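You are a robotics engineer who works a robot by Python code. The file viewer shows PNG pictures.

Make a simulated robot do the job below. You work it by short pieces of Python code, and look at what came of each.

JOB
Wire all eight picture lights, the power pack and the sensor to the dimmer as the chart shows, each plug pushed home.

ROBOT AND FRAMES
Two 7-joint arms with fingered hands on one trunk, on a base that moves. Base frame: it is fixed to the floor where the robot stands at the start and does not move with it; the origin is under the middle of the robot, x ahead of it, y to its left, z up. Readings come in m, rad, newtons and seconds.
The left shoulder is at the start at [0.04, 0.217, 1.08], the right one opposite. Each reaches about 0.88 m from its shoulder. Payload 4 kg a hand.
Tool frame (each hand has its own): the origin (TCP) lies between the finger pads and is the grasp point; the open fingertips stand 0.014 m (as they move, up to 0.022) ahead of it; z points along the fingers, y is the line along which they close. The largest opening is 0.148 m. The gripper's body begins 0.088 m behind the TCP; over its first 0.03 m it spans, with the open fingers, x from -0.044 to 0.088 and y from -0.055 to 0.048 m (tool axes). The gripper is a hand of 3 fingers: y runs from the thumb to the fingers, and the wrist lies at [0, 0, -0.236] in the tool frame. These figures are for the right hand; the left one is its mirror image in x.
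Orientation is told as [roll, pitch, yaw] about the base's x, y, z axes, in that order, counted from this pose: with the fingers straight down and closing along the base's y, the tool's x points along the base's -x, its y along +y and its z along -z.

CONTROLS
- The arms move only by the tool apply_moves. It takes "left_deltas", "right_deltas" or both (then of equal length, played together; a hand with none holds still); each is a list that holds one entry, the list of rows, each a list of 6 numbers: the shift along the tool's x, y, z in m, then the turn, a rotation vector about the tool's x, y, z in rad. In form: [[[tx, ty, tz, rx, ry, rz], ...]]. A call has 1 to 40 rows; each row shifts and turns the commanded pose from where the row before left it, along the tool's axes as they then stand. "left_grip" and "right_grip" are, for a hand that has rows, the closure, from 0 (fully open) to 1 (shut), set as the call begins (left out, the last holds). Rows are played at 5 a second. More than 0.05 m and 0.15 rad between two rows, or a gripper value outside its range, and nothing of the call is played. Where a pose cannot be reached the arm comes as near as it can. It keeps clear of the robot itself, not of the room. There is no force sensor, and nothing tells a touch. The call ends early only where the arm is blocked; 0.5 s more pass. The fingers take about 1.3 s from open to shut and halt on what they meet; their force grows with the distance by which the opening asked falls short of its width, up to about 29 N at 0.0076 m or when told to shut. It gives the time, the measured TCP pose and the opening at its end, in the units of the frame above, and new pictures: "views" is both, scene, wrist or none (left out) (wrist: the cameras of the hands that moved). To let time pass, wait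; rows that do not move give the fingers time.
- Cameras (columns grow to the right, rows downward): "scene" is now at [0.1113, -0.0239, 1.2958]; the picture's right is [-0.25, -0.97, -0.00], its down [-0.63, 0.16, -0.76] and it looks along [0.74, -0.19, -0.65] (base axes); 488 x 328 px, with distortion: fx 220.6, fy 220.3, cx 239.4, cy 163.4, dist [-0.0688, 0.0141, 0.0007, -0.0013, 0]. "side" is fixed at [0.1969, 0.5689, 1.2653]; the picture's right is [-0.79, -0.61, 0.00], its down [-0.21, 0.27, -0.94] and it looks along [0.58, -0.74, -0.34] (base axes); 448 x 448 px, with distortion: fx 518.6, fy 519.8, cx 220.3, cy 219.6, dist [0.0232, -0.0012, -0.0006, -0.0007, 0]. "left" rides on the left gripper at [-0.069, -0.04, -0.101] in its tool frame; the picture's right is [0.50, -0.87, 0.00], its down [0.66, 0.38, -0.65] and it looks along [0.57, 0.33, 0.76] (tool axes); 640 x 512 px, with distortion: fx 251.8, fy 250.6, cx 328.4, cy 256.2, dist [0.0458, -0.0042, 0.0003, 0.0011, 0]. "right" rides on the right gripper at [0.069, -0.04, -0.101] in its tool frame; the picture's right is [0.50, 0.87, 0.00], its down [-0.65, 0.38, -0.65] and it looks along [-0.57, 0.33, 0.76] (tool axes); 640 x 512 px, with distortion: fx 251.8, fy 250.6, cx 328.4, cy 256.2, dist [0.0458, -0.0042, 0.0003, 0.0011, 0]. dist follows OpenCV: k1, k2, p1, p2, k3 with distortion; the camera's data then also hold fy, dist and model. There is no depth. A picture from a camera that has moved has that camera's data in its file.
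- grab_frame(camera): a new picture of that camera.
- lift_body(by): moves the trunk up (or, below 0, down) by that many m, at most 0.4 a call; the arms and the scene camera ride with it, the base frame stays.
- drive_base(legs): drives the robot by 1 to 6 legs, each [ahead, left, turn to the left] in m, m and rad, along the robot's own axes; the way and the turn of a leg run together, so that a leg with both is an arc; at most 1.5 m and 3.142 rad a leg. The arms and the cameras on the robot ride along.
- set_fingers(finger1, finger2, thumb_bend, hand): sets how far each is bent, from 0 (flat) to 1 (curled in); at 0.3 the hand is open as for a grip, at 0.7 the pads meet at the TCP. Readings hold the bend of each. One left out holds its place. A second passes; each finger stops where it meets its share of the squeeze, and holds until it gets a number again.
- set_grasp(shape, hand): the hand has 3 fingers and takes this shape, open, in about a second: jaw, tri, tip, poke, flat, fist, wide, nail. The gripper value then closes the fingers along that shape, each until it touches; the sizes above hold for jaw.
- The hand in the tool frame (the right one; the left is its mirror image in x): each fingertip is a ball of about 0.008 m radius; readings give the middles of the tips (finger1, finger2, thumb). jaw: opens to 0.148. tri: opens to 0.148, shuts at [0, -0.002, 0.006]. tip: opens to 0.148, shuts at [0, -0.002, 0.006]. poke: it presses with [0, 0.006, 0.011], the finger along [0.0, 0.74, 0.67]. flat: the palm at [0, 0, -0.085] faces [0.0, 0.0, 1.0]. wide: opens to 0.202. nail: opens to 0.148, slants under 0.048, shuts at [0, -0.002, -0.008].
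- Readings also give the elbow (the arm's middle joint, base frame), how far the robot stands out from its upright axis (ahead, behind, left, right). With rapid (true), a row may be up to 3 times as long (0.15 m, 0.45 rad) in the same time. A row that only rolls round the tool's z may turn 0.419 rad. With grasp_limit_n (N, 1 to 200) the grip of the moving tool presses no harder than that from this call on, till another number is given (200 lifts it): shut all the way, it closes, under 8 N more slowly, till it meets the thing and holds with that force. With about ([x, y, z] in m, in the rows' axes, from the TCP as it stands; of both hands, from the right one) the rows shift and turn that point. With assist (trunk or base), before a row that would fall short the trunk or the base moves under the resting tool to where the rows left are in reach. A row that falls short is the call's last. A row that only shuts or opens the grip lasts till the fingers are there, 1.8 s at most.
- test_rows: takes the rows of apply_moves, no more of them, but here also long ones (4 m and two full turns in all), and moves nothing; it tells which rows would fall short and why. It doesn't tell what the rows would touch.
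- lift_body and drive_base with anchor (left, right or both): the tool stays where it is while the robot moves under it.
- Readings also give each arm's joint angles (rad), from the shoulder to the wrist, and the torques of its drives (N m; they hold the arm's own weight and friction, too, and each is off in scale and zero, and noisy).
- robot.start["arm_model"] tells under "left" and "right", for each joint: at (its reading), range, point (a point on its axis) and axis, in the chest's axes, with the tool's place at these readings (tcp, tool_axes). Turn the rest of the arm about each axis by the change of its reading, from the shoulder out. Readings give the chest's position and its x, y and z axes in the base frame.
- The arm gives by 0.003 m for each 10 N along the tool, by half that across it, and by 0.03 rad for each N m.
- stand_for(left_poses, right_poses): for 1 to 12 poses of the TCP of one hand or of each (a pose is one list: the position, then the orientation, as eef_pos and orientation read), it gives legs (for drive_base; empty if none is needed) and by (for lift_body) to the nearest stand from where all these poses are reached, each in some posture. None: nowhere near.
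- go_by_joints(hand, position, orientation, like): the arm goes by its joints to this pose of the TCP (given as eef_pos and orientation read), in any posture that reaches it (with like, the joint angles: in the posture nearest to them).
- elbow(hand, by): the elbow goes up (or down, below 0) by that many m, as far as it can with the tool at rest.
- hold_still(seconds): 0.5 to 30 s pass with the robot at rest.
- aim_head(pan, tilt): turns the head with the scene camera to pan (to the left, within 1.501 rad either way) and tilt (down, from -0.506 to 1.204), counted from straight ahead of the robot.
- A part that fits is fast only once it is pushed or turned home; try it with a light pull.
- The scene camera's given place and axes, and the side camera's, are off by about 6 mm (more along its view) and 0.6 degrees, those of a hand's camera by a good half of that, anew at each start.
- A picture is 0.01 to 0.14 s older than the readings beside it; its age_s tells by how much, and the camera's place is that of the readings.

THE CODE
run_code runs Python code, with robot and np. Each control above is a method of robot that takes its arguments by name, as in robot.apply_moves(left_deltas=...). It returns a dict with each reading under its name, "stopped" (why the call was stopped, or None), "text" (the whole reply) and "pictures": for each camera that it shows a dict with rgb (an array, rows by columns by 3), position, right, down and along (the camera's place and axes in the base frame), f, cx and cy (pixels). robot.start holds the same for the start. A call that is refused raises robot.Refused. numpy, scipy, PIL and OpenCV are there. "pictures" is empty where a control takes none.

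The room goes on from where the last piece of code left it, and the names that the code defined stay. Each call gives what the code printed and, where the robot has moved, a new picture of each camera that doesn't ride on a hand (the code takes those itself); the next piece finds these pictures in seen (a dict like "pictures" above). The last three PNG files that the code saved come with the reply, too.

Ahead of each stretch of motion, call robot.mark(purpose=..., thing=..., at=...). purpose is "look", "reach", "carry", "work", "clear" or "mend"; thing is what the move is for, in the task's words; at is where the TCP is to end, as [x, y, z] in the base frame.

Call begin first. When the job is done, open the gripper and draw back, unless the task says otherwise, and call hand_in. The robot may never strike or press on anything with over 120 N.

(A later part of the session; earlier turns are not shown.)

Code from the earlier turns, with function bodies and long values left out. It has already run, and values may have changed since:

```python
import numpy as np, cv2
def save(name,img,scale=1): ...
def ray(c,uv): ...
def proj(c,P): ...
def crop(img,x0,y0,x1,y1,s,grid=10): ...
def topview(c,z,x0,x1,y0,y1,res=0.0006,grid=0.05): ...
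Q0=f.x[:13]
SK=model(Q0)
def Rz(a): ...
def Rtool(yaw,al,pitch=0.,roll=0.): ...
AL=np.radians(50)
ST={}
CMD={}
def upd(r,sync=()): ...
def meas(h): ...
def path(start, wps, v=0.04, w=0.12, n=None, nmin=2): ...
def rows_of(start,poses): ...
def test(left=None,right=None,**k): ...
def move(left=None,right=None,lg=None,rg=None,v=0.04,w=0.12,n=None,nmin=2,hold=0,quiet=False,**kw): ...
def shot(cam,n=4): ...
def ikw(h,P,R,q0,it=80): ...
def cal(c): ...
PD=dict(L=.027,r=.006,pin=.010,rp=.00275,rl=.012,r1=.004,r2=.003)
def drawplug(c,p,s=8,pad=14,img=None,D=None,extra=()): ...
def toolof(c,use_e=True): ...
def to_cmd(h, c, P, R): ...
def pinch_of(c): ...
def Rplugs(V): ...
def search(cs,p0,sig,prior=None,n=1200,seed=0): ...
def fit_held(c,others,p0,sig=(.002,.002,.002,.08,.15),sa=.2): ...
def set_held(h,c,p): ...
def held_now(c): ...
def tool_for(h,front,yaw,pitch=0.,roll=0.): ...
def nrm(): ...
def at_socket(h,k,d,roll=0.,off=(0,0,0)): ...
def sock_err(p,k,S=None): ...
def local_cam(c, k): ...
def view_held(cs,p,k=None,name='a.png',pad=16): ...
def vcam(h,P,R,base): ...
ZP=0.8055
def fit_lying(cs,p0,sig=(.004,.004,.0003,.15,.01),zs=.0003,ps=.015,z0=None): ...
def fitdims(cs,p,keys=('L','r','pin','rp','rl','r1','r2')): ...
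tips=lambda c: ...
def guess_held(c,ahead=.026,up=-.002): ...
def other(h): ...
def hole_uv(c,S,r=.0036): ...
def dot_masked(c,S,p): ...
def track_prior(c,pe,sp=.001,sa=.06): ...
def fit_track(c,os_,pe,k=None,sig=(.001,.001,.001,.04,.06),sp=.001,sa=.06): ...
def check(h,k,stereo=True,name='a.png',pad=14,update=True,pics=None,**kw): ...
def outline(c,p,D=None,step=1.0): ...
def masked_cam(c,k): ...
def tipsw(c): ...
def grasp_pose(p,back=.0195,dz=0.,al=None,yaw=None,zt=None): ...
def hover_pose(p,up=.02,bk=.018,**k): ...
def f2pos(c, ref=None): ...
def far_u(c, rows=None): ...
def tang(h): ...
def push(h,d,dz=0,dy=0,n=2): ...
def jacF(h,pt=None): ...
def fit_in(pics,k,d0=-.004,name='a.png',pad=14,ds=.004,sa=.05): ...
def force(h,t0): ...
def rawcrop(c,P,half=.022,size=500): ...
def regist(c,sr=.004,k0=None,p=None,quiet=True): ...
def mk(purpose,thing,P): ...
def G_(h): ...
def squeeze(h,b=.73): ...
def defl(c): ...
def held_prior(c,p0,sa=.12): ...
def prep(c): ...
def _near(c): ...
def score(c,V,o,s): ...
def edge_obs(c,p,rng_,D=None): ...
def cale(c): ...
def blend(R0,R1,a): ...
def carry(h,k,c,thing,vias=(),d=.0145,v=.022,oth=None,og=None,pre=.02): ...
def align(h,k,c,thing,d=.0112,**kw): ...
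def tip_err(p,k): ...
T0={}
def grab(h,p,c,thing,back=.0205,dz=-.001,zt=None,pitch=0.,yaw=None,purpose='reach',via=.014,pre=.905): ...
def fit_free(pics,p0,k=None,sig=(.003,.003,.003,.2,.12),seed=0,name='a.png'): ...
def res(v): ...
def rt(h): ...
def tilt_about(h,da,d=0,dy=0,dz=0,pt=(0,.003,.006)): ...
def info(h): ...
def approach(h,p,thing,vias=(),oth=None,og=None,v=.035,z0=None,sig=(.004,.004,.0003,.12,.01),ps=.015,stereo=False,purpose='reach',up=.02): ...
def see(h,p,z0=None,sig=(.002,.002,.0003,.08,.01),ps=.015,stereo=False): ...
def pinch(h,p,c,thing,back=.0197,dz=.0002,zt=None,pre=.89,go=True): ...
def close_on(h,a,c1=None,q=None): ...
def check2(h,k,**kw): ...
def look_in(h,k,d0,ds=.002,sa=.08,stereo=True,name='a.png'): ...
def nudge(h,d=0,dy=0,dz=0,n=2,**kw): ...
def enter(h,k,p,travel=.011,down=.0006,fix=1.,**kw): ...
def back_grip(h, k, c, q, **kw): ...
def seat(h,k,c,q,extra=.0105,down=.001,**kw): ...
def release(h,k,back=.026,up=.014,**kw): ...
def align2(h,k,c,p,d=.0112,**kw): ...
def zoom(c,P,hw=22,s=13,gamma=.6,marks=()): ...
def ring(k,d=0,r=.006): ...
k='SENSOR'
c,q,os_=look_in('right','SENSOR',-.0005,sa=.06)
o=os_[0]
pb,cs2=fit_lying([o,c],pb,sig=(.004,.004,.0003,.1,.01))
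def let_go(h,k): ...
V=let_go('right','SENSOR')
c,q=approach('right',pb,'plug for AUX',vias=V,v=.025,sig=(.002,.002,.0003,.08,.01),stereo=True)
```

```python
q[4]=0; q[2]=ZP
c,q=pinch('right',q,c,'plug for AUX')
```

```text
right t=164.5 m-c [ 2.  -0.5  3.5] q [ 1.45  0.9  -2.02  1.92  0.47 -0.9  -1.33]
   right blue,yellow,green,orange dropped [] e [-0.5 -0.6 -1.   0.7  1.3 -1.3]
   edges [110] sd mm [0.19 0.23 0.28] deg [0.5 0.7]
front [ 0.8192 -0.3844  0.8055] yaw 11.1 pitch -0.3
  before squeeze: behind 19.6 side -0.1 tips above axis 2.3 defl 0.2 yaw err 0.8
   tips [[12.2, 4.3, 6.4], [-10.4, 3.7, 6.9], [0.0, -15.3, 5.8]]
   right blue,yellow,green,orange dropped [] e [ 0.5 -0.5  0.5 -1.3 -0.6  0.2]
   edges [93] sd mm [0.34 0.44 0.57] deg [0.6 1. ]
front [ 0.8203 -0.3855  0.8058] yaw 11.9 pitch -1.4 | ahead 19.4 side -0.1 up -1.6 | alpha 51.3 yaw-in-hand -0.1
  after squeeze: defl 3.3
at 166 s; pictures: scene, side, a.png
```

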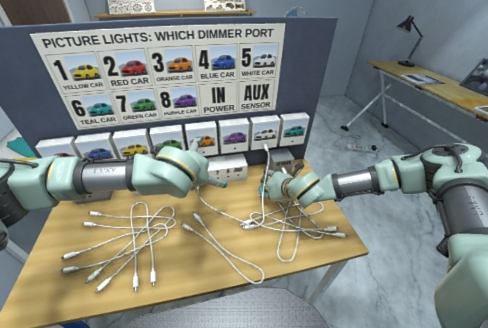

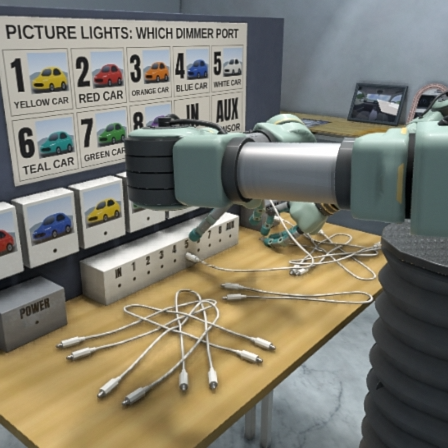

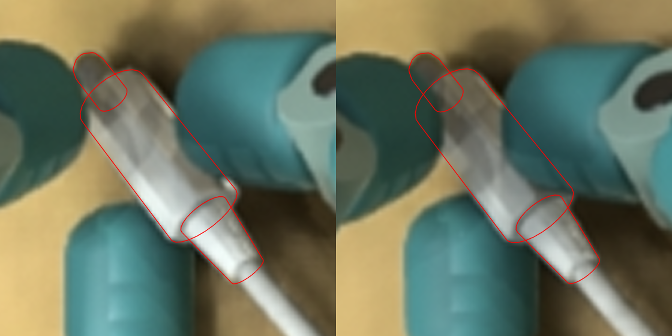

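```python
oL=shot('left',1)
for P,yw in(([.80,-.06,.885],5),([.81,-.06,.875],-10),([.80,-.07,.88],15)):
    v=vcam('left',P,Rtool(np.radians(yw),AL),oL); print(P,yw,v['position'],[np.round(proj(v,SK[k]-.01*nrm())) for k in('p6','p7','p8','AUX','purple','teal')])
Pc,Rc=CMD['right']; B=to_cmd('right',c,*at_socket('right','AUX',.0135))
V=[([.765,-.425,.84],0),([.725,-.40,.897],.2),([.725,-.31,.90],.7),([.765,-.29,.855],1)]
W=[(np.array(P),blend(Rc,B[1],a)) for P,a in V]+[(B[0]-.012*nrm(),B[1]),B]
OL=[(np.array([.79,-.08,.92]),Rtool(np.radians(-10),AL)),(np.array([.81,-.06,.875]),Rtool(np.radians(-10),AL))]
test(right=W,left=OL,v=.025)
```

```text
[0.8, -0.06, 0.885] 5 [0.7428 0.0026 0.977 ] [array([384., 305.]), array([394., 326.]), array([404., 344.]), array([412., 361.]), array([512., 370.]), array([525., 446.])]
[0.81, -0.06, 0.875] -10 [0.7709 0.0153 0.967 ] [array([399., 281.]), array([413., 296.]), array([424., 310.]), array([435., 321.]), array([537., 318.]), array([551., 373.])]
[0.8, -0.07, 0.88] 15 [ 0.7328 -0.0183  0.972 ] [array([375., 323.]), array([383., 348.]), array([391., 371.]), array([398., 392.]), array([506., 412.]), array([514., 511.])]
16 rows: every row is in reach
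left fingertips at the last pose, as now bent (base frame): [[0.8, 0.014, 0.839], [0.776, -0.126, 0.839], [0.866, -0.07, 0.933]]
right fingertips at the last pose, as now bent (base frame): [[0.823, -0.318, 0.832], [0.824, -0.295, 0.832], [0.836, -0.306, 0.848]]
at 166 s; pictures: scene, side
```

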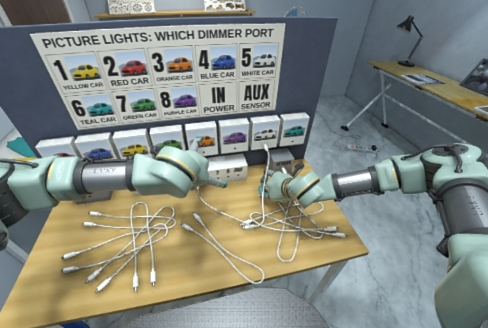

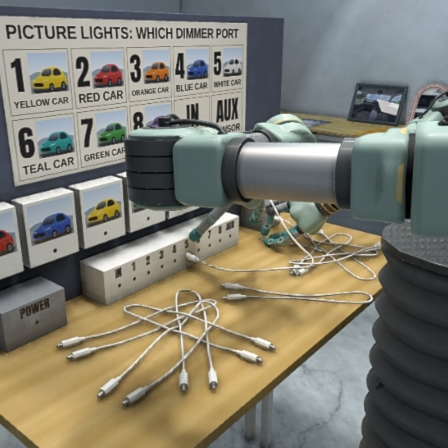

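```python
OL=[(np.array([.785,-.09,.93]),Rtool(np.radians(-2),AL)),(np.array([.80,-.06,.885]),Rtool(np.radians(5),AL))]
def carry(h,k,c,thing,vias=(),d=.0135,v=.022,oth=None,og=None,pre=.012,fast=1.6):
    B=to_cmd(h,c,*at_socket(h,k,d)); mc=meas(h)[0]-CMD[h][0]; B=(B[0]+mc-MC[h],B[1]); mk('carry',thing,B[0]); Pc,Rc=CMD[h]
    W=[(np.array(P,float),blend(Rc,B[1],a) if np.isscalar(a) else a) for P,a in vias]+[(B[0]-pre*nrm(),B[1]),B]
    ps={h:path(CMD[h],W,v)}; N=len(ps[h]); a={}
    if oth is not None:
        o=other(h); po=path(CMD[o],oth,.04); n=min(N,max(len(po),int(N*.65))); po=path(CMD[o],oth,n=max(n,len(po)))
        if len(po)>N: N=len(po); ps[h]=path(CMD[h],W,n=N)
        ps[o]=po+[po[-1]]*(N-len(po))
        if og is not None: a[o+'_grip']=float(og)
    play(ps,**a)
def play(ps,**a):
    rows={h:rows_of(CMD[h],ps[h]) for h in ps}; N=len(list(rows.values())[0])
    for i in range(0,N,40):
        r=upd(robot.apply_moves(**{h+'_deltas':[rows[h][i:i+40]] for h in ps},**(a if i==0 else {})))
        if r.get('stopped'): print(r['text']); break
    for h in ps: CMD[h]=ps[h][-1] if not r.get('stopped') else meas(h); info(h)
    return r
MC={'right':np.array([-.0005,-.0015,0]),'left':np.array([-.0005,-.0005,0])}
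def shot(cam,n=4):
    # pictures until two in a row agree, then their mean
    g=lambda:robot.grab_frame(camera=cam)['pictures'][cam]; ps=[g()]
    for i in range(12):
        ps.append(g()); a,b=[cv2.blur(p['rgb'].astype(np.float32).mean(2),(3,3)) for p in ps[-2:]]
        if np.percentile(np.abs(a-b),99.7)<NOISE.get(cam,9): break
    ps=ps[-2:]+[g() for i in range(max(0,n-2))]
    c=dict(ps[-1]); c['rgb']=np.clip(np.mean([p['rgb'].astype(float) for p in ps],0)+.5,0,255).astype(np.uint8)
    if cam in('left','right'): c['tcp']=meas(cam); c['tips']=np.array(ST[cam+'_fingertips'])
    c['cam']=cam; c['t']=ST.get('time_s'); return c
NOISE={}
for cam in('left','right','scene','side'):
    a,b=[cv2.blur(robot.grab_frame(camera=cam)['pictures'][cam]['rgb'].astype(np.float32).mean(2),(3,3)) for i in range(2)]; NOISE[cam]=np.percentile(np.abs(a-b),99.7)*1.25+.3
print(NOISE, meas('right')[0]-CMD['right'][0])
carry('right','AUX',c,'plug to AUX',vias=V,oth=OL,og=.8,v=.025)
c,p,os_=check2('right','AUX')
```

```text
{'left': np.float32(13.957398), 'right': np.float32(12.059262), 'scene': np.float32(1.7351844), 'side': np.float32(1.6888931)} [ 0.0002 -0.0019 -0.    ]
  right t=169.4 m-c [ 0.2 -0.5  1.2] q [ 1.48  0.59 -1.98  1.9   0.75 -1.42 -0.93]
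  left t=169.4 m-c [ 0.6  1.9 -0.7] q [ 1.4   0.44 -1.71  1.96  1.05 -1.86 -0.83]
   right p6,p7,AUX,red,blue,yellow,green,orange,purple dropped [] e [-0.1 -0.1  0.2 -1.   1.2  0.6]
   left IN,p1,p2,p4,p6,p7,p8,AUX,green dropped [] e [-0.6 -0.9 -0.1  0.3 -0.2  0.7]
 expected   front vs AUX: depth -11.9 side 0.1 up -0.4 | tip side 0.2 up -0.4 | yaw 0.0 pitch 0.1
   edges [87, 29] sd mm [0.24 0.15 0.17] deg [0.7 1.1]
   ahead 19.1 side 0.0 up -3.0 | alpha 49.8 yaw-in-hand -3.3
 seen       front vs AUX: depth -12.2 side 1.0 up -1.3 | tip side 1.6 up -1.1 | yaw 3.3 pitch 1.6
  defl 2.8
   edges [91] sd mm [0.46 0.44 0.72] deg [0.8 1.5]
front [ 0.845  -0.3052  0.8282] yaw 1.8 pitch 1.9 | ahead 19.2 side 0.1 up -2.8 | alpha 49.5 yaw-in-hand -3.2
 own only   front vs AUX: depth -12.1 side 0.9 up -1.0 | tip side 1.5 up -0.7 | yaw 3.2 pitch 1.9
at 169 s; pictures: scene, side, a.png
```

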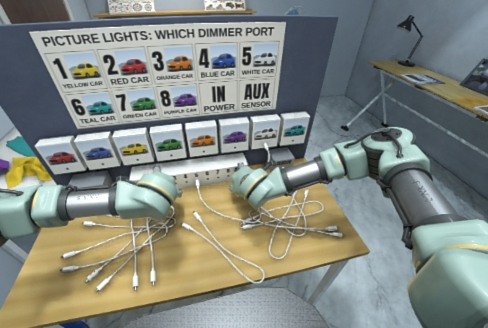

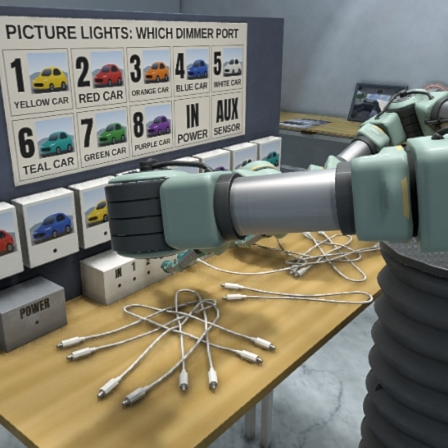

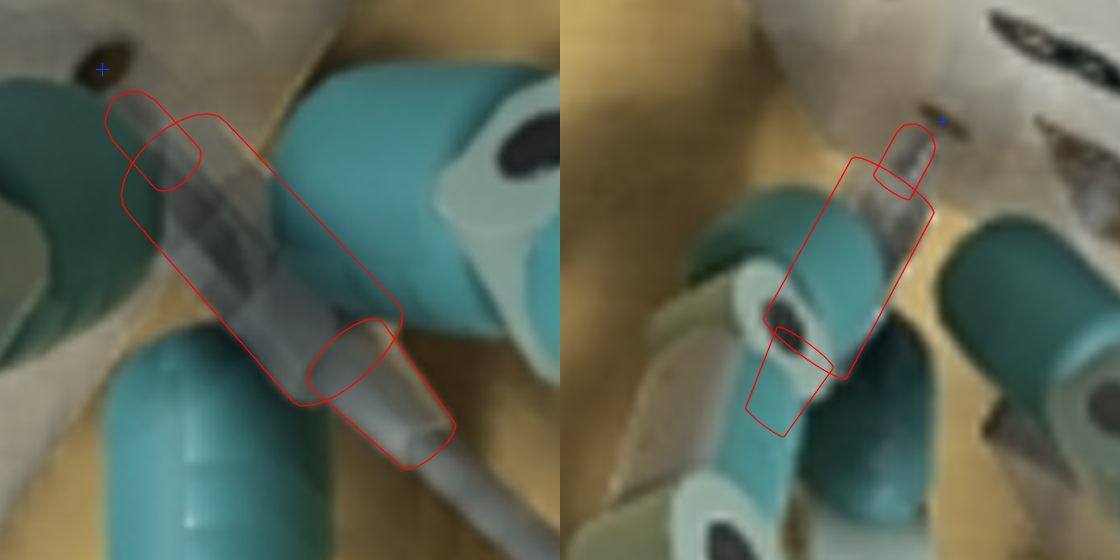

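```python
def enter(h,k,c,p,travel=.011,down=0.,**kw):
    set_held(h,c,p); e=tip_err(p,k); d0=PD['pin']-e[0]; T0[h]=np.array(ST[h+'_joint torques'])
    A,R=to_cmd(h,c,*at_socket(h,k,max(d0-.0006,PD['pin']+.0012))); Z,_=to_cmd(h,c,*at_socket(h,k,PD['pin'])); E=Z+nrm()*travel-[0,0,down]
    mk('work','start the plug into '+k,Z+.004*nrm())
    ps=[(A,R)]+[(A+(E-A)*a-np.array([0,0,-down])*(a-a*a),R) for a in(.06,.18,.36,.58,.8,.95,1.)]
    play({h:ps}); return look_in(h,k,-.0056,**kw)
c,q,os_=enter('right','AUX',c,p)
```

```text
right t=171.2 m-c [-3.5 -0.3  0.4] q [ 1.49  0.56 -1.97  1.85  0.83 -1.42 -0.94]
   right p6,p7,p8,yellow,green,orange,purple dropped [] e [ 0.7  0.9 -0.3  0.4 -0.3  0.4]
   left IN,p1,p2,p4,p6,p7,p8,green dropped [] e [-0.7 -0.9 -0.   0.4 -0.1  0.7]
   edges [82, 15] sd mm [0.24 0.17 0.26] deg [0.7 1.2]
   front vs AUX: depth -5.5 side -0.5 up -0.5 | tip side -0.1 up -0.1 | yaw 1.9 pitch 2.5
  defl 0.4 ahead 18.6 side -0.4 up -2.7 | alpha 47.2 yaw-in-hand -4.9 F 6.2 thumb gap 2.7
at 171 s; pictures: scene, side, a.png
```

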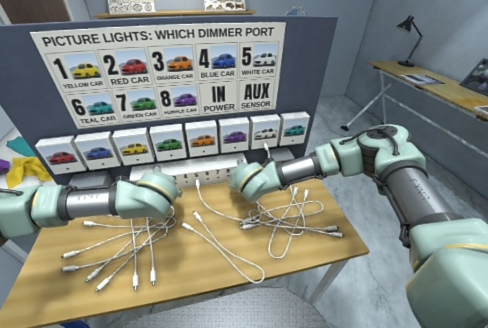

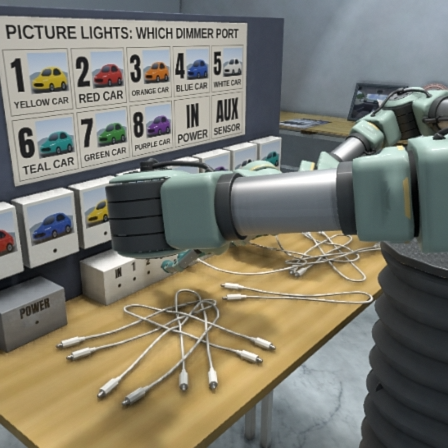

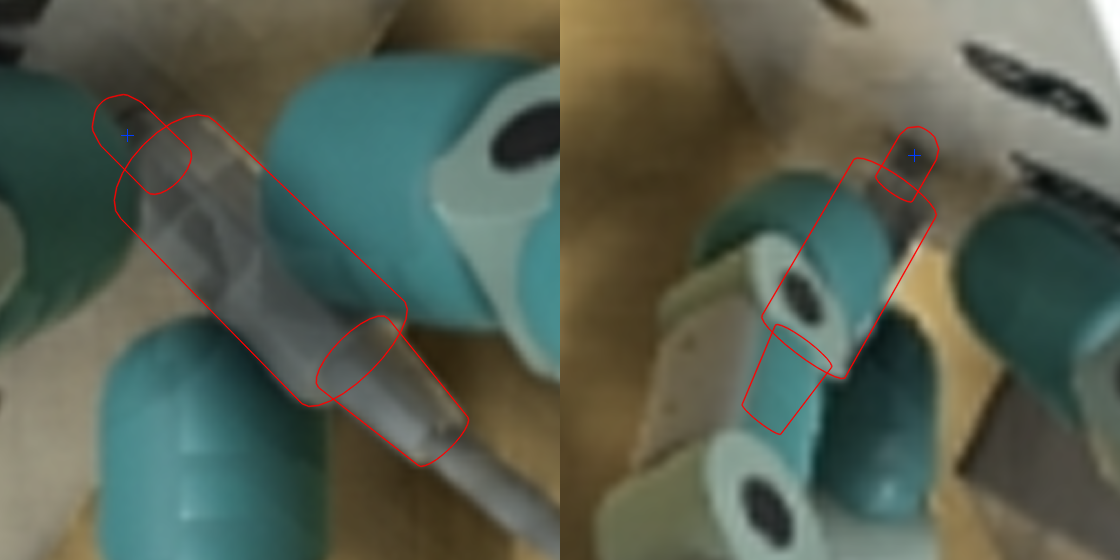

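```python
def seat(h,k,c,q,extra=.0105,high=.0025,comp=.001,**kw):
    dep=(q[:3]-SK[k])@nrm(); Pt,Rt=toolof(c); B=Rz(Q0[3]); g=B.T@(Pt+Rt@[0,.0022,.005]-SK[k]); print('  pinch point vs socket',np.round(g*1e3,1))
    Pc,Rc=CMD[h]; mk('work','push the plug home in '+k,Pc+.008*nrm()); T0[h]=np.array(ST[h+'_joint torques']); squeeze(h)
    A=Pc+B@[max(0,(dep-.031)-g[0])+.0005,-g[1]*.8,high-g[2]]; E=A+B@[0,0,comp]; E=E+nrm()*((-.031-g[0])+extra-(A-Pc)@nrm())
    play({h:[(Pc+(A-Pc)*.6,Rc),(A,Rc)]+[(A+(E-A)*a,Rc) for a in(.15,.4,.65,.87,1.)]})
    r=look_in(h,k,-.0005,**kw); print('  ',rt(h),np.round(1e3*B.T@(pinch_of(r[0])[0]-SK[k]),1))
    save('b.png',np.hstack([zoom(x,SK[k]-.012*nrm(),*((30,10) if i==0 else (20,15)),marks=[ring(k)]) for i,x in enumerate([r[0]]+r[2])])); return r
c,q,os_=back_grip('right','AUX',c,q)
```

```text
right t=172.8 m-c [-0.7 -2.  -0.2] q [ 1.47  0.58 -1.97  1.91  0.82 -1.48 -0.88]
   right p6,p7,blue,yellow,green,orange,purple dropped [] e [ 1.1 -1.1  0.3 -1.7 -1.6 -0.1]
   left IN,p1,p2,p4,p6,p7,p8,green dropped [] e [-0.7 -0.9 -0.   0.2  0.   0.7]
   edges [93, 53] sd mm [0.2  0.13 0.19] deg [0.4 0.7]
   front vs AUX: depth -5.2 side -0.5 up -0.5 | tip side -0.2 up 0.2 | yaw 1.7 pitch 4.1
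  defl 0.2 ahead 38.6 side 1.8 up 2.2 | alpha 45.8 yaw-in-hand -4.7 F -0.5 thumb gap 16.5
at 173 s; pictures: scene, side, a.png
```

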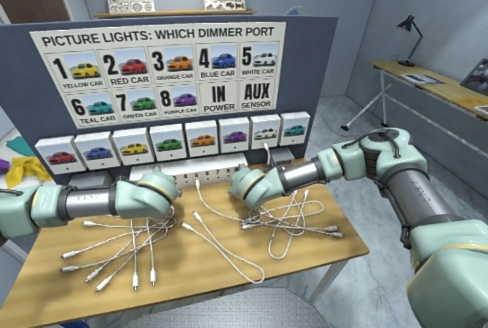

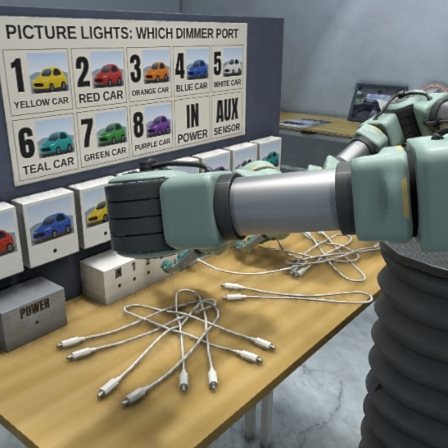

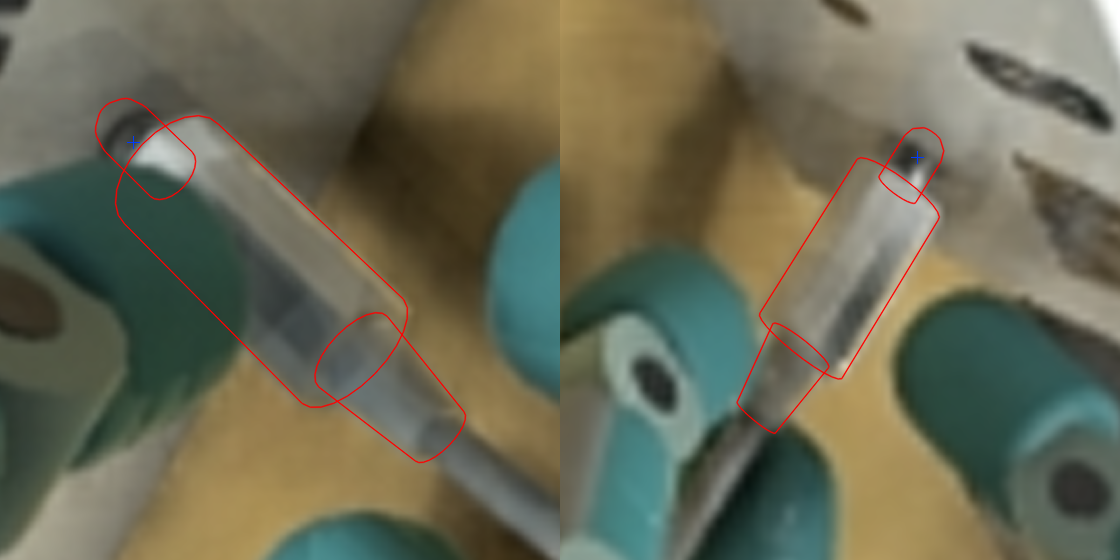

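```python
c,q,os_=seat('right','AUX',c,q,extra=.0095,high=.002,comp=.0005)
```

```text
pinch point vs socket [-38.8  -0.2   0.5]
   tips [[7.7, 2.5, 5.3], [-8.2, 2.2, 4.5], [-0.1, -18.4, 6.5]]
  right t=175.7 m-c [-7.6  0.3 -1.9] q [ 1.48  0.56 -1.96  1.86  0.84 -1.44 -0.92]
   right p6,p7,yellow,green,orange,purple dropped [] e [-0.8 -0.6 -1.4 -0.  -0.5  0.2]
   left IN,p1,p2,p4,p6,p7,p8,green dropped [] e [ 0.6 -0.2  0.8 -1.4  1.6 -0.7]
   edges [43, 24] sd mm [0.84 0.19 0.32] deg [1.1 1.8]
   front vs AUX: depth -0.8 side -0.0 up -0.2 | tip side -0.0 up -0.1 | yaw 0.0 pitch 0.7
  defl 2.0 ahead 29.3 side -0.3 up -2.4 | alpha 48.6 yaw-in-hand -3.4 F 17.3 thumb gap 6.8
   r [8.8 7.6] t [4.2 0.2] z [4.1 4.1] [-30.1  -0.3   1.9]
at 176 s; pictures: scene, side, a.png, b.png
```

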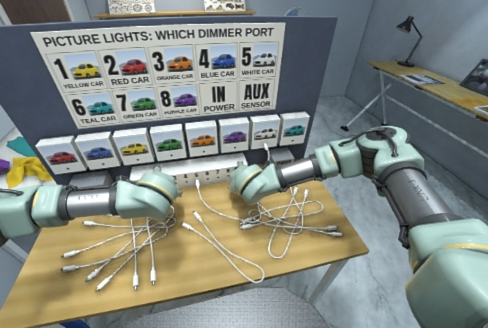

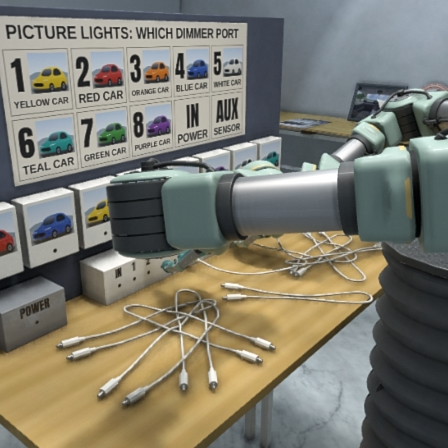

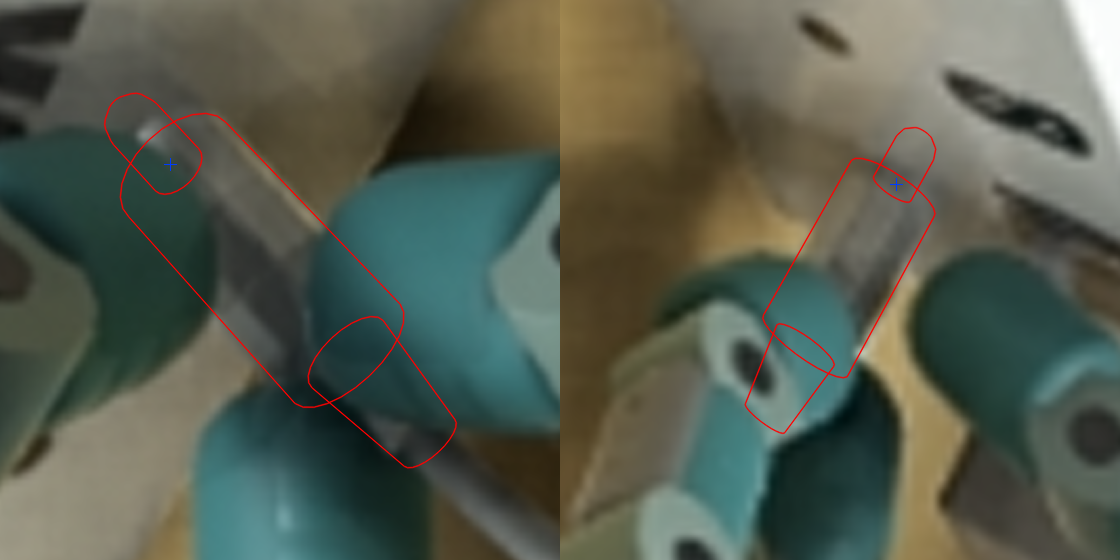

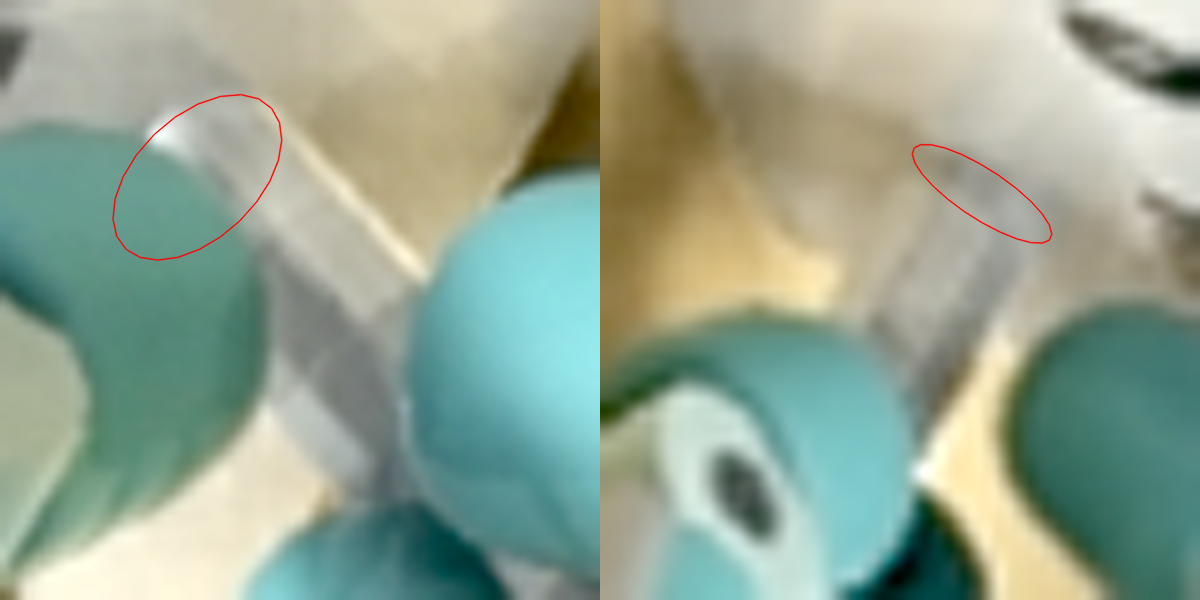

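```python
sc=shot('scene',8); sd=shot('side',6); o=os_[0]
save('a.png',topview(cal(sc),ZP,.49,.9,-.62,.1,res=.00055))
save('b.png',np.hstack([o['rgb'],c['rgb']]))
save('c.png',crop(sd['rgb'],200,200,420,330,6,20))
```

```text
at 176 s; pictures: a.png, b.png, c.png
```

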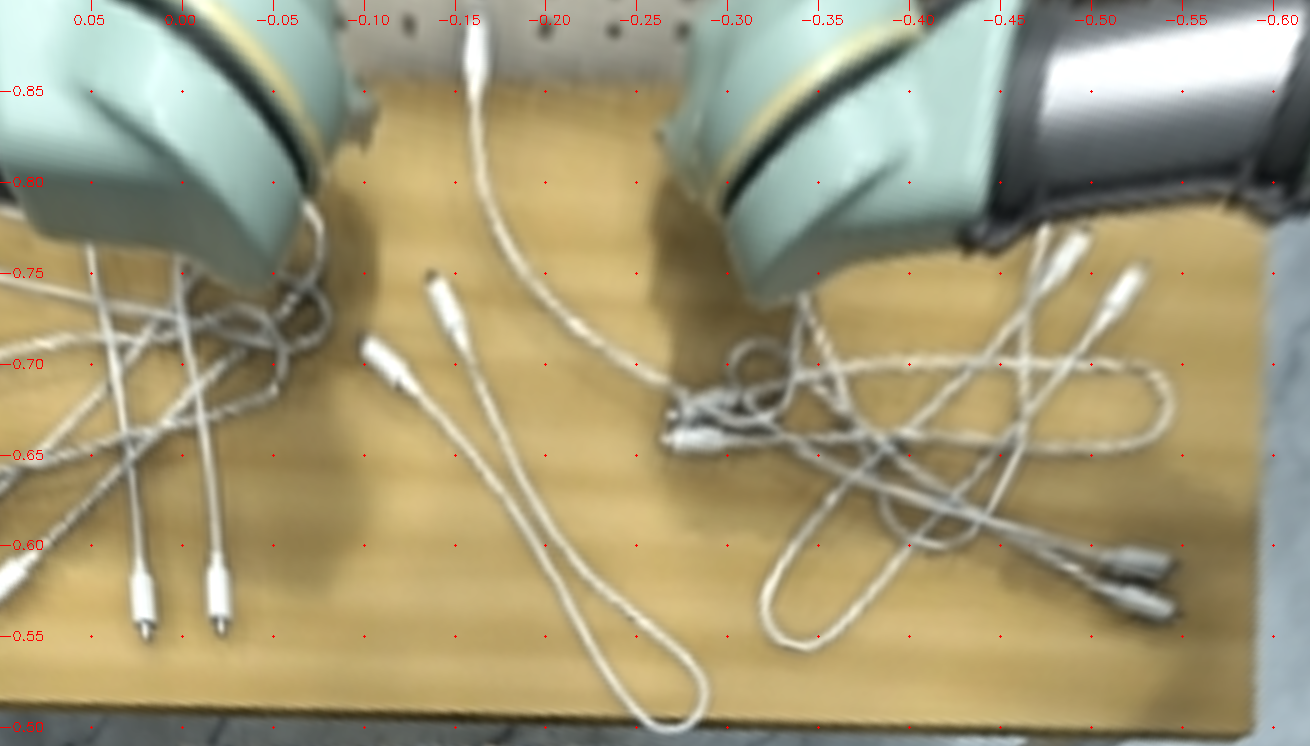

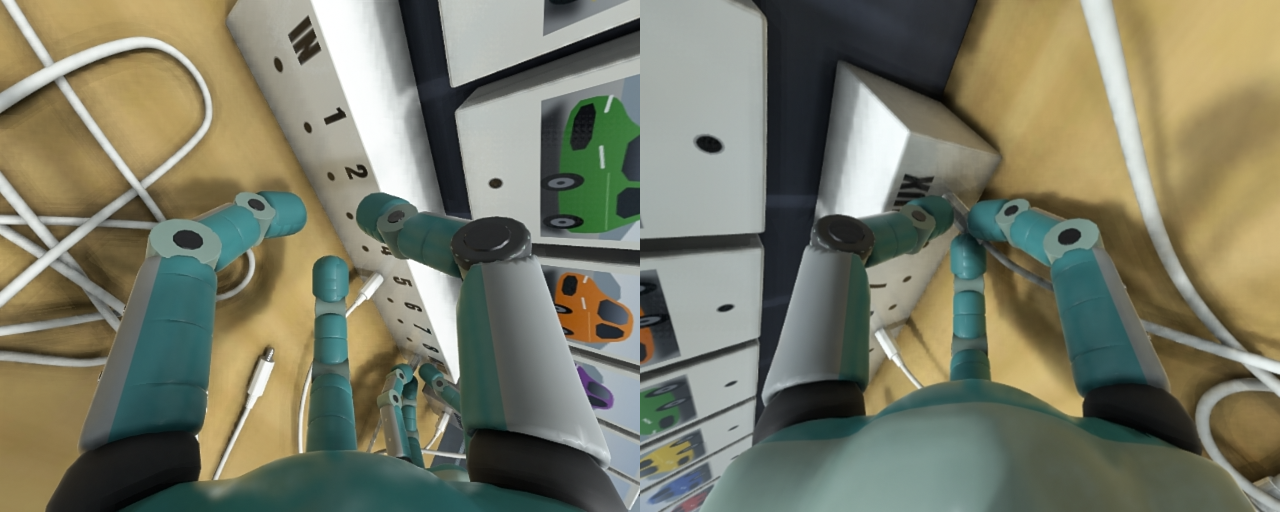

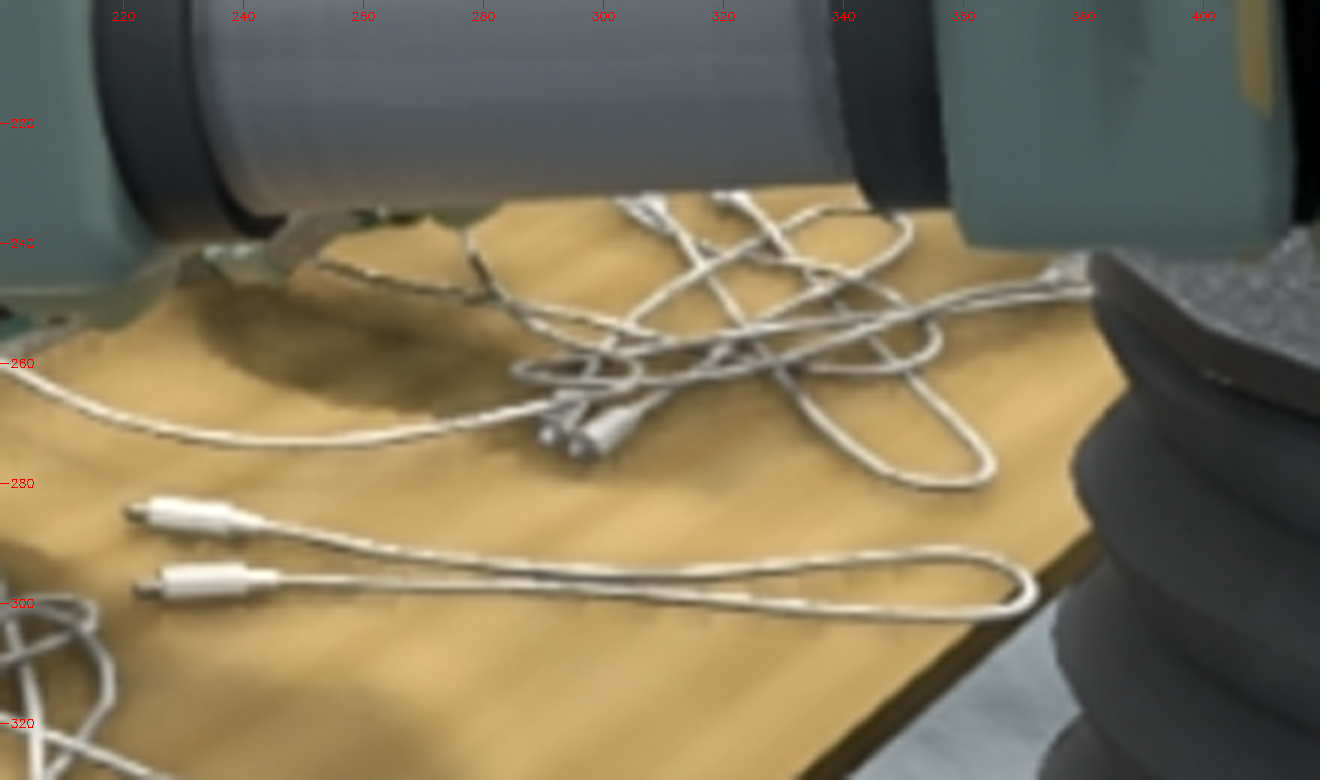

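```python
def reach(h,p,via=None,label=''):
    B=hover_pose(p); Pc,Rc=CMD[h]; mid=(Pc+B[0])/2; mid[2]=.93
    ps=path(CMD[h],[(Pc+[-.03,0,.04],Rc),(mid,blend(Rc,B[1],.5)),B],.045,.14)
    r=robot.test_rows(**{h+'_deltas':[rows_of(CMD[h],ps)[:40]]}); q=np.array(ST[h+'_joint angles'])
    for P,R in ps: q,e=ikw(h,P,R,q)
    print(label,h,len(ps),r['text'].split('\n')[0][:330],'| q',np.round(q,2),'err %.4f'%e)
d=np.radians
reach('right',np.array([.752,-.527,ZP,d(-38),0]),label='R4a')
reach('right',np.array([.59,-.545,ZP,d(-98),0]),label='R1')
reach('left',np.array([.59,-.545,ZP,d(-98),0]),label='R1')
reach('right',np.array([.66,-.27,ZP,d(90),0]),label='R3')
reach('left',np.array([.712,-.10,ZP,d(42),0]),label='C2b')
reach('left',np.array([.747,-.138,ZP,d(22),0]),label='C2a')
reach('right',np.array([.747,-.138,ZP,d(22),0]),label='C2a')
```

```text
R4a right 9 every row is in reach | q [ 1.49  0.89 -2.06  2.12  1.07 -1.93 -0.36] err 0.0000
R1 right 15 every row is in reach | q [ 1.73  0.54 -2.39  1.98  2.14 -2.13  0.75] err 0.0000
R1 left 16 left hand would fall short: row 8, 9, 10, 11, 12, 13, 14, 15, 16 (row 8: the arm would meet the other arm; short by 0.005 m and 0.017 rad; the last pose is in reach with the trunk moved by 0.1 m; with assist the robot looks for a place from which the rows are in reach) | q [ 1.04 -0.3  -1.37  1.16  1.57 -1.   -2.97] err 0.1078
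R3 right 15 every row is in reach | q [ 1.77  0.85 -2.45  1.75 -0.32  0.64 -2.05] err 0.0000
C2b left 8 every row is in reach | q [ 1.52 -0.13 -2.05  1.72  1.96 -2.42  0.45] err 0.0000
C2a left 7 every row is in reach | q [ 1.38 -0.01 -1.9   1.81  1.56 -2.41  0.03] err 0.0000
C2a right 8 every row is in reach | q [ 1.43  0.41 -1.99  2.15  0.71 -1.52 -0.96] err 0.0000
at 176 s; pictures: scene, side
```

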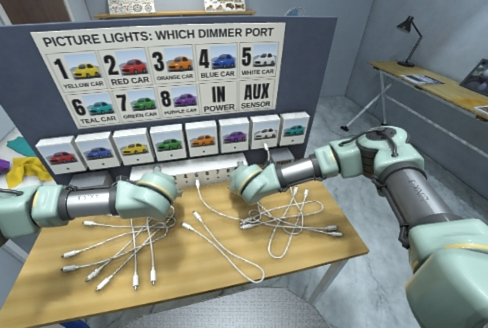

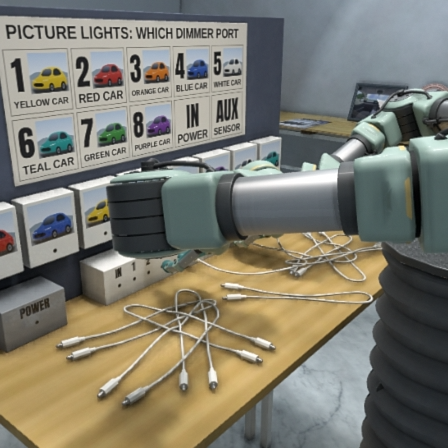

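```python
pC2a,cs=fit_lying([o,sc],[.745,-.139,ZP,d(20),0],sig=(.003,.003,.0003,.08,.01))
save('c.png',np.hstack([drawplug(x,pC2a,pad=12) for x in cs]),.6)
def sync(W,v=.04,w=.13,grips={},lead={}):
    # W: hand -> waypoints; each hand keeps its own pace, the shorter path is stretched a little
    ps={h:path(CMD[h],W[h],v,w) for h in W}; N=max(len(p)+lead.get(h,0) for h,p in ps.items())
    for h in W:
        l=lead.get(h,0); n=min(N-l,int(len(ps[h])*1.6)); p=[CMD[h]]*l+path(CMD[h],W[h],n=n); ps[h]=p+[p[-1]]*(N-len(p))
    return ps
def tst(ps):
    r=robot.test_rows(**{h+'_deltas':[rows_of(CMD[h],ps[h])[:40]] for h in ps}); print(len(list(ps.values())[0]),'rows:',r['text']); return r['text'].startswith('every row')
V=let_go('right','AUX'); Pc,Rc=CMD['right']
pR1=np.array([.590,-.543,ZP,d(-98),0]); B=hover_pose(pR1,up=.028)
WR=[(V[0][0],Rc),(np.array([.75,-.315,.895]),blend(Rc,B[1],.12)),(np.array([.65,-.43,.89]),blend(Rc,B[1],.6)),B]
BL=hover_pose(pC2a); Pl,Rl=CMD['left']; WL=[((Pl+BL[0])/2+[0,0,.012],blend(Rl,BL[1],.5)),BL]
ps=sync({'right':WR,'left':WL},lead={'left':7})
if tst(ps):
    mk('reach','plugs for ports 8 and 4',B[0]); play(ps)
    cr=regist(shot('right',4)); cl,ql=see('left',pC2a)
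    save('b.png',np.hstack([cr['rgb'],topview(cale(cr),ZP,.53,.68,-.6,-.42,res=.0003,grid=.02)[:500].repeat(1,0) if 0 else cv2.resize(topview(cale(cr),ZP,.52,.68,-.6,-.42,res=.0003,grid=.02),(576,512))]))
```

```text
edges [147, 37] sd mm [0.12 0.29 0.33] deg [0.6 0.8]
front [ 0.7419 -0.1401  0.8055] yaw 25.5 pitch 0.4
15 rows: every row is in reach
left fingertips at the last pose, as now bent (base frame): [[0.698, -0.14, 0.822], [0.715, -0.175, 0.822], [0.726, -0.147, 0.848]]
right fingertips at the last pose, as now bent (base frame): [[0.575, -0.502, 0.829], [0.617, -0.508, 0.829], [0.593, -0.528, 0.855]]
  right t=180.4 m-c [ 0.9 -3.2 -1.1] q [ 1.7   0.58 -2.31  2.    2.18 -2.25  0.83]
  left t=180.4 m-c [ 0.2  2.1 -1.3] q [ 1.38 -0.04 -1.91  1.78  1.64 -2.48  0.14]
   right  dropped [] e [0. 0. 0. 0. 0. 0.]
   left p2,p3,p4,purple dropped [] e [ 0.2 -0.2  0.9 -0.  -0.3 -1.4]
   edges [127] sd mm [0.31 0.09 0.3 ] deg [0.4 0.7]
front [ 0.7419 -0.1401  0.8055] yaw 25.3 pitch 0.3
at 180 s; pictures: scene, side, c.png, a.png, b.png
```

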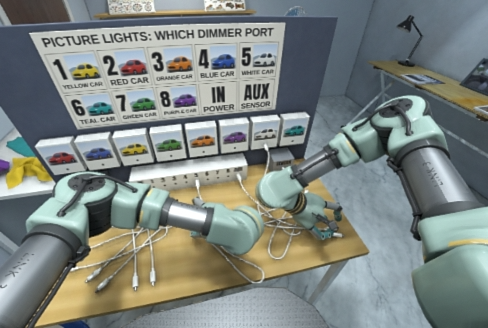

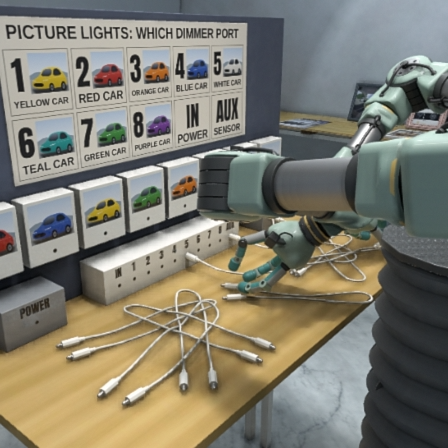

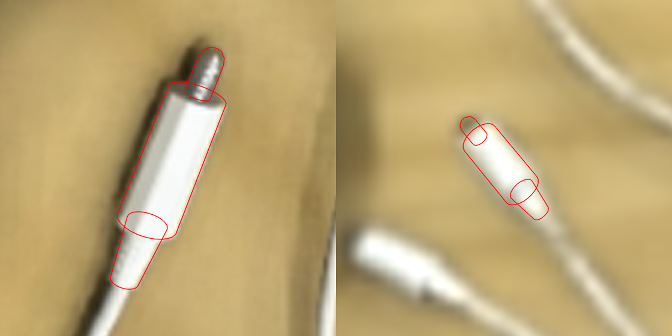

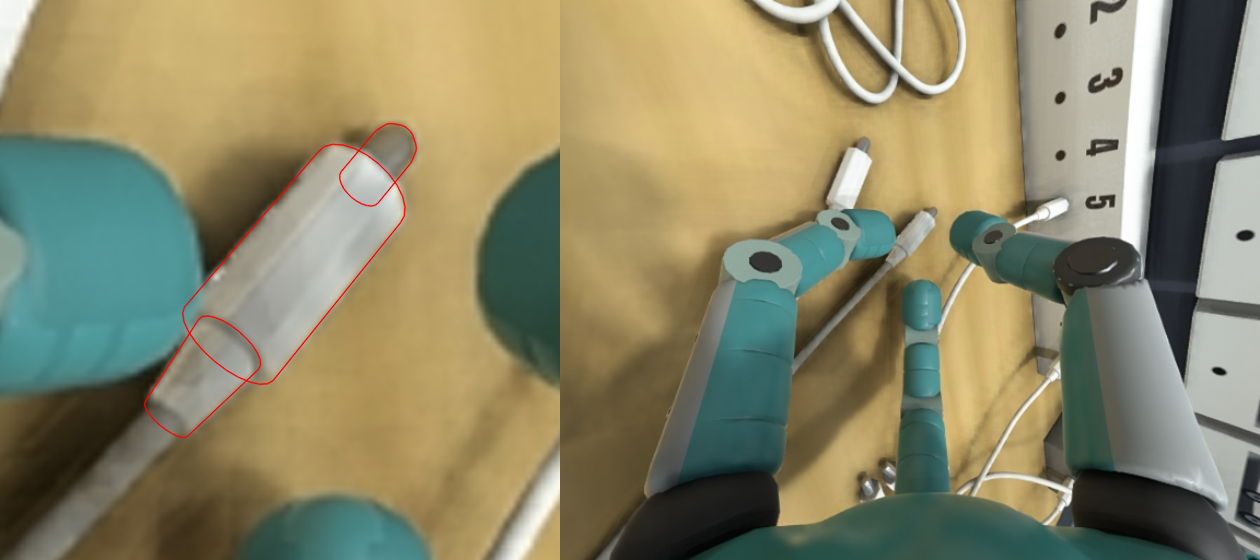

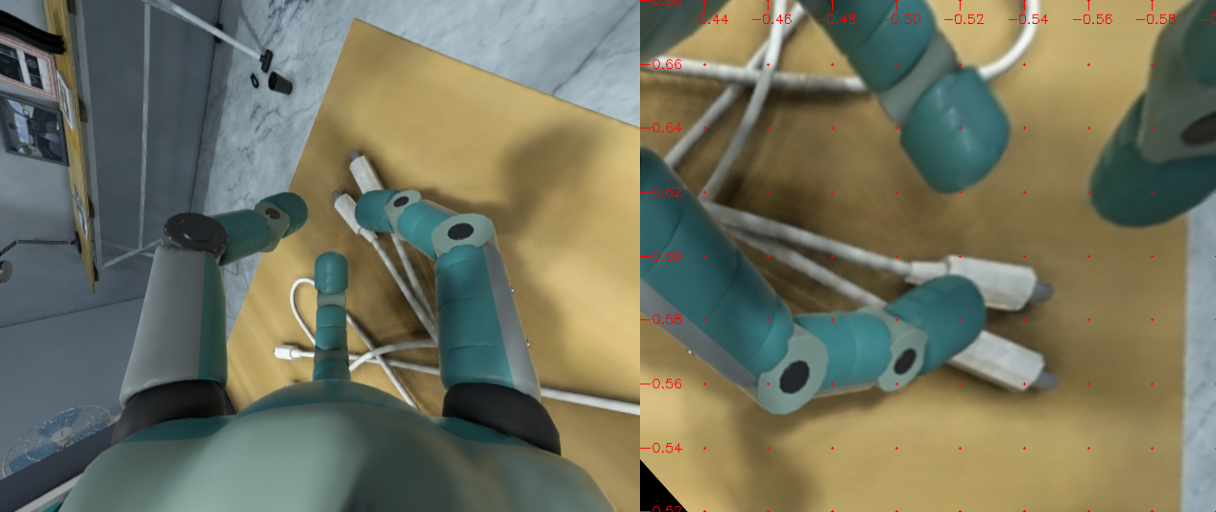

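```python
sc=shot('scene',8)
pA,csA=fit_lying([cr],[.5895,-.541,ZP,d(-101),0],sig=(.002,.002,.0003,.06,.01))
pB,csB=fit_lying([cr],[.563,-.542,ZP,d(-115),0],sig=(.002,.002,.0003,.06,.01))
save('a.png',np.hstack([drawplug(csA[0],pA,pad=14),drawplug(csB[0],pB,pad=14),drawplug(cal(sc),pA,pad=10)]),.75)
save('b.png',crop(cr['rgb'],320,140,480,400,4,20))
```

```text
edges [104] sd mm [0.15 0.28 0.32] deg [0.4 0.7]
front [ 0.5895 -0.539   0.8056] yaw -99.0 pitch -0.1
   edges [101] sd mm [0.09 0.29 0.33] deg [0.5 0.7]
front [ 0.5631 -0.5408  0.8057] yaw -112.8 pitch 0.3
at 180 s; pictures: a.png, b.png
```

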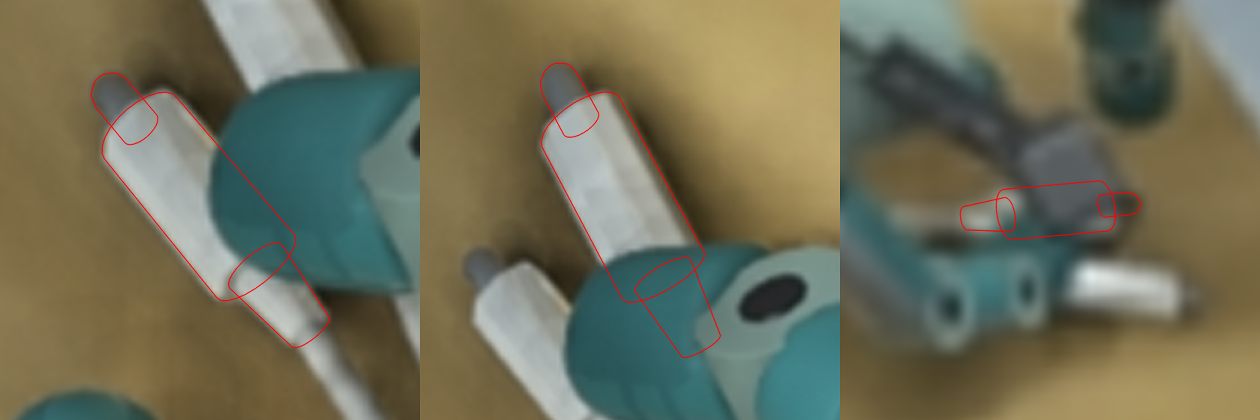

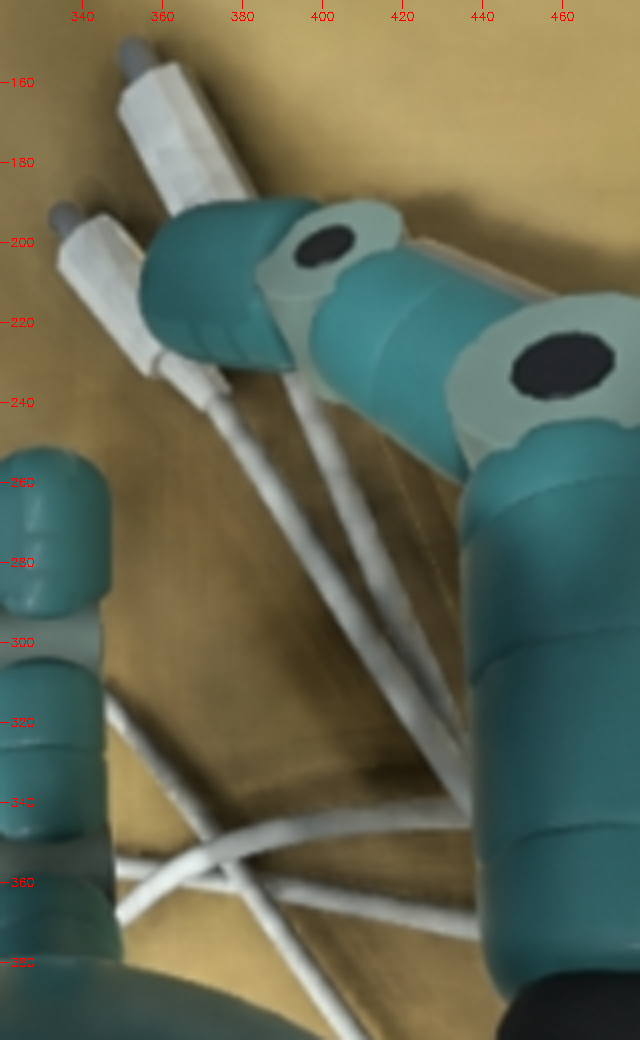

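```python
def joint_at(c,uv,off=.0088):
    cc=cale(c); P,R=toolof(c); o=R.T@(cc['position']-P); dd=R.T@ray(cc,uv); n=np.array([.5,-.866,0]); t=(off-o@n)/(dd@n); X=o+t*dd-off*n
    return X, .866*X[0]+.5*X[1]
for uv in((401,201),(460,230.5)): print(joint_at(cr,uv))
print(cr['tips'])
R=Rtool(0,AL)
for uv in((401,201),(460,230.5)): print(np.round(1e3*R@(joint_at(cr,uv)[0]-cr['tips'][0]),1))
```

```text
(array([ 0.0344,  0.0199, -0.0098]), np.float64(0.039770576332659756))
(array([ 0.0452,  0.0261, -0.0406]), np.float64(0.05217081927951178))
[[ 0.0205  0.0111  0.0061]
 [-0.0195  0.0122  0.0062]
 [ 0.0005 -0.0232  0.0054]]
[-17.8 -13.9   3.5]
[-45.4 -24.7  18.5]
at 180 s; pictures: none, as the robot has not moved
```

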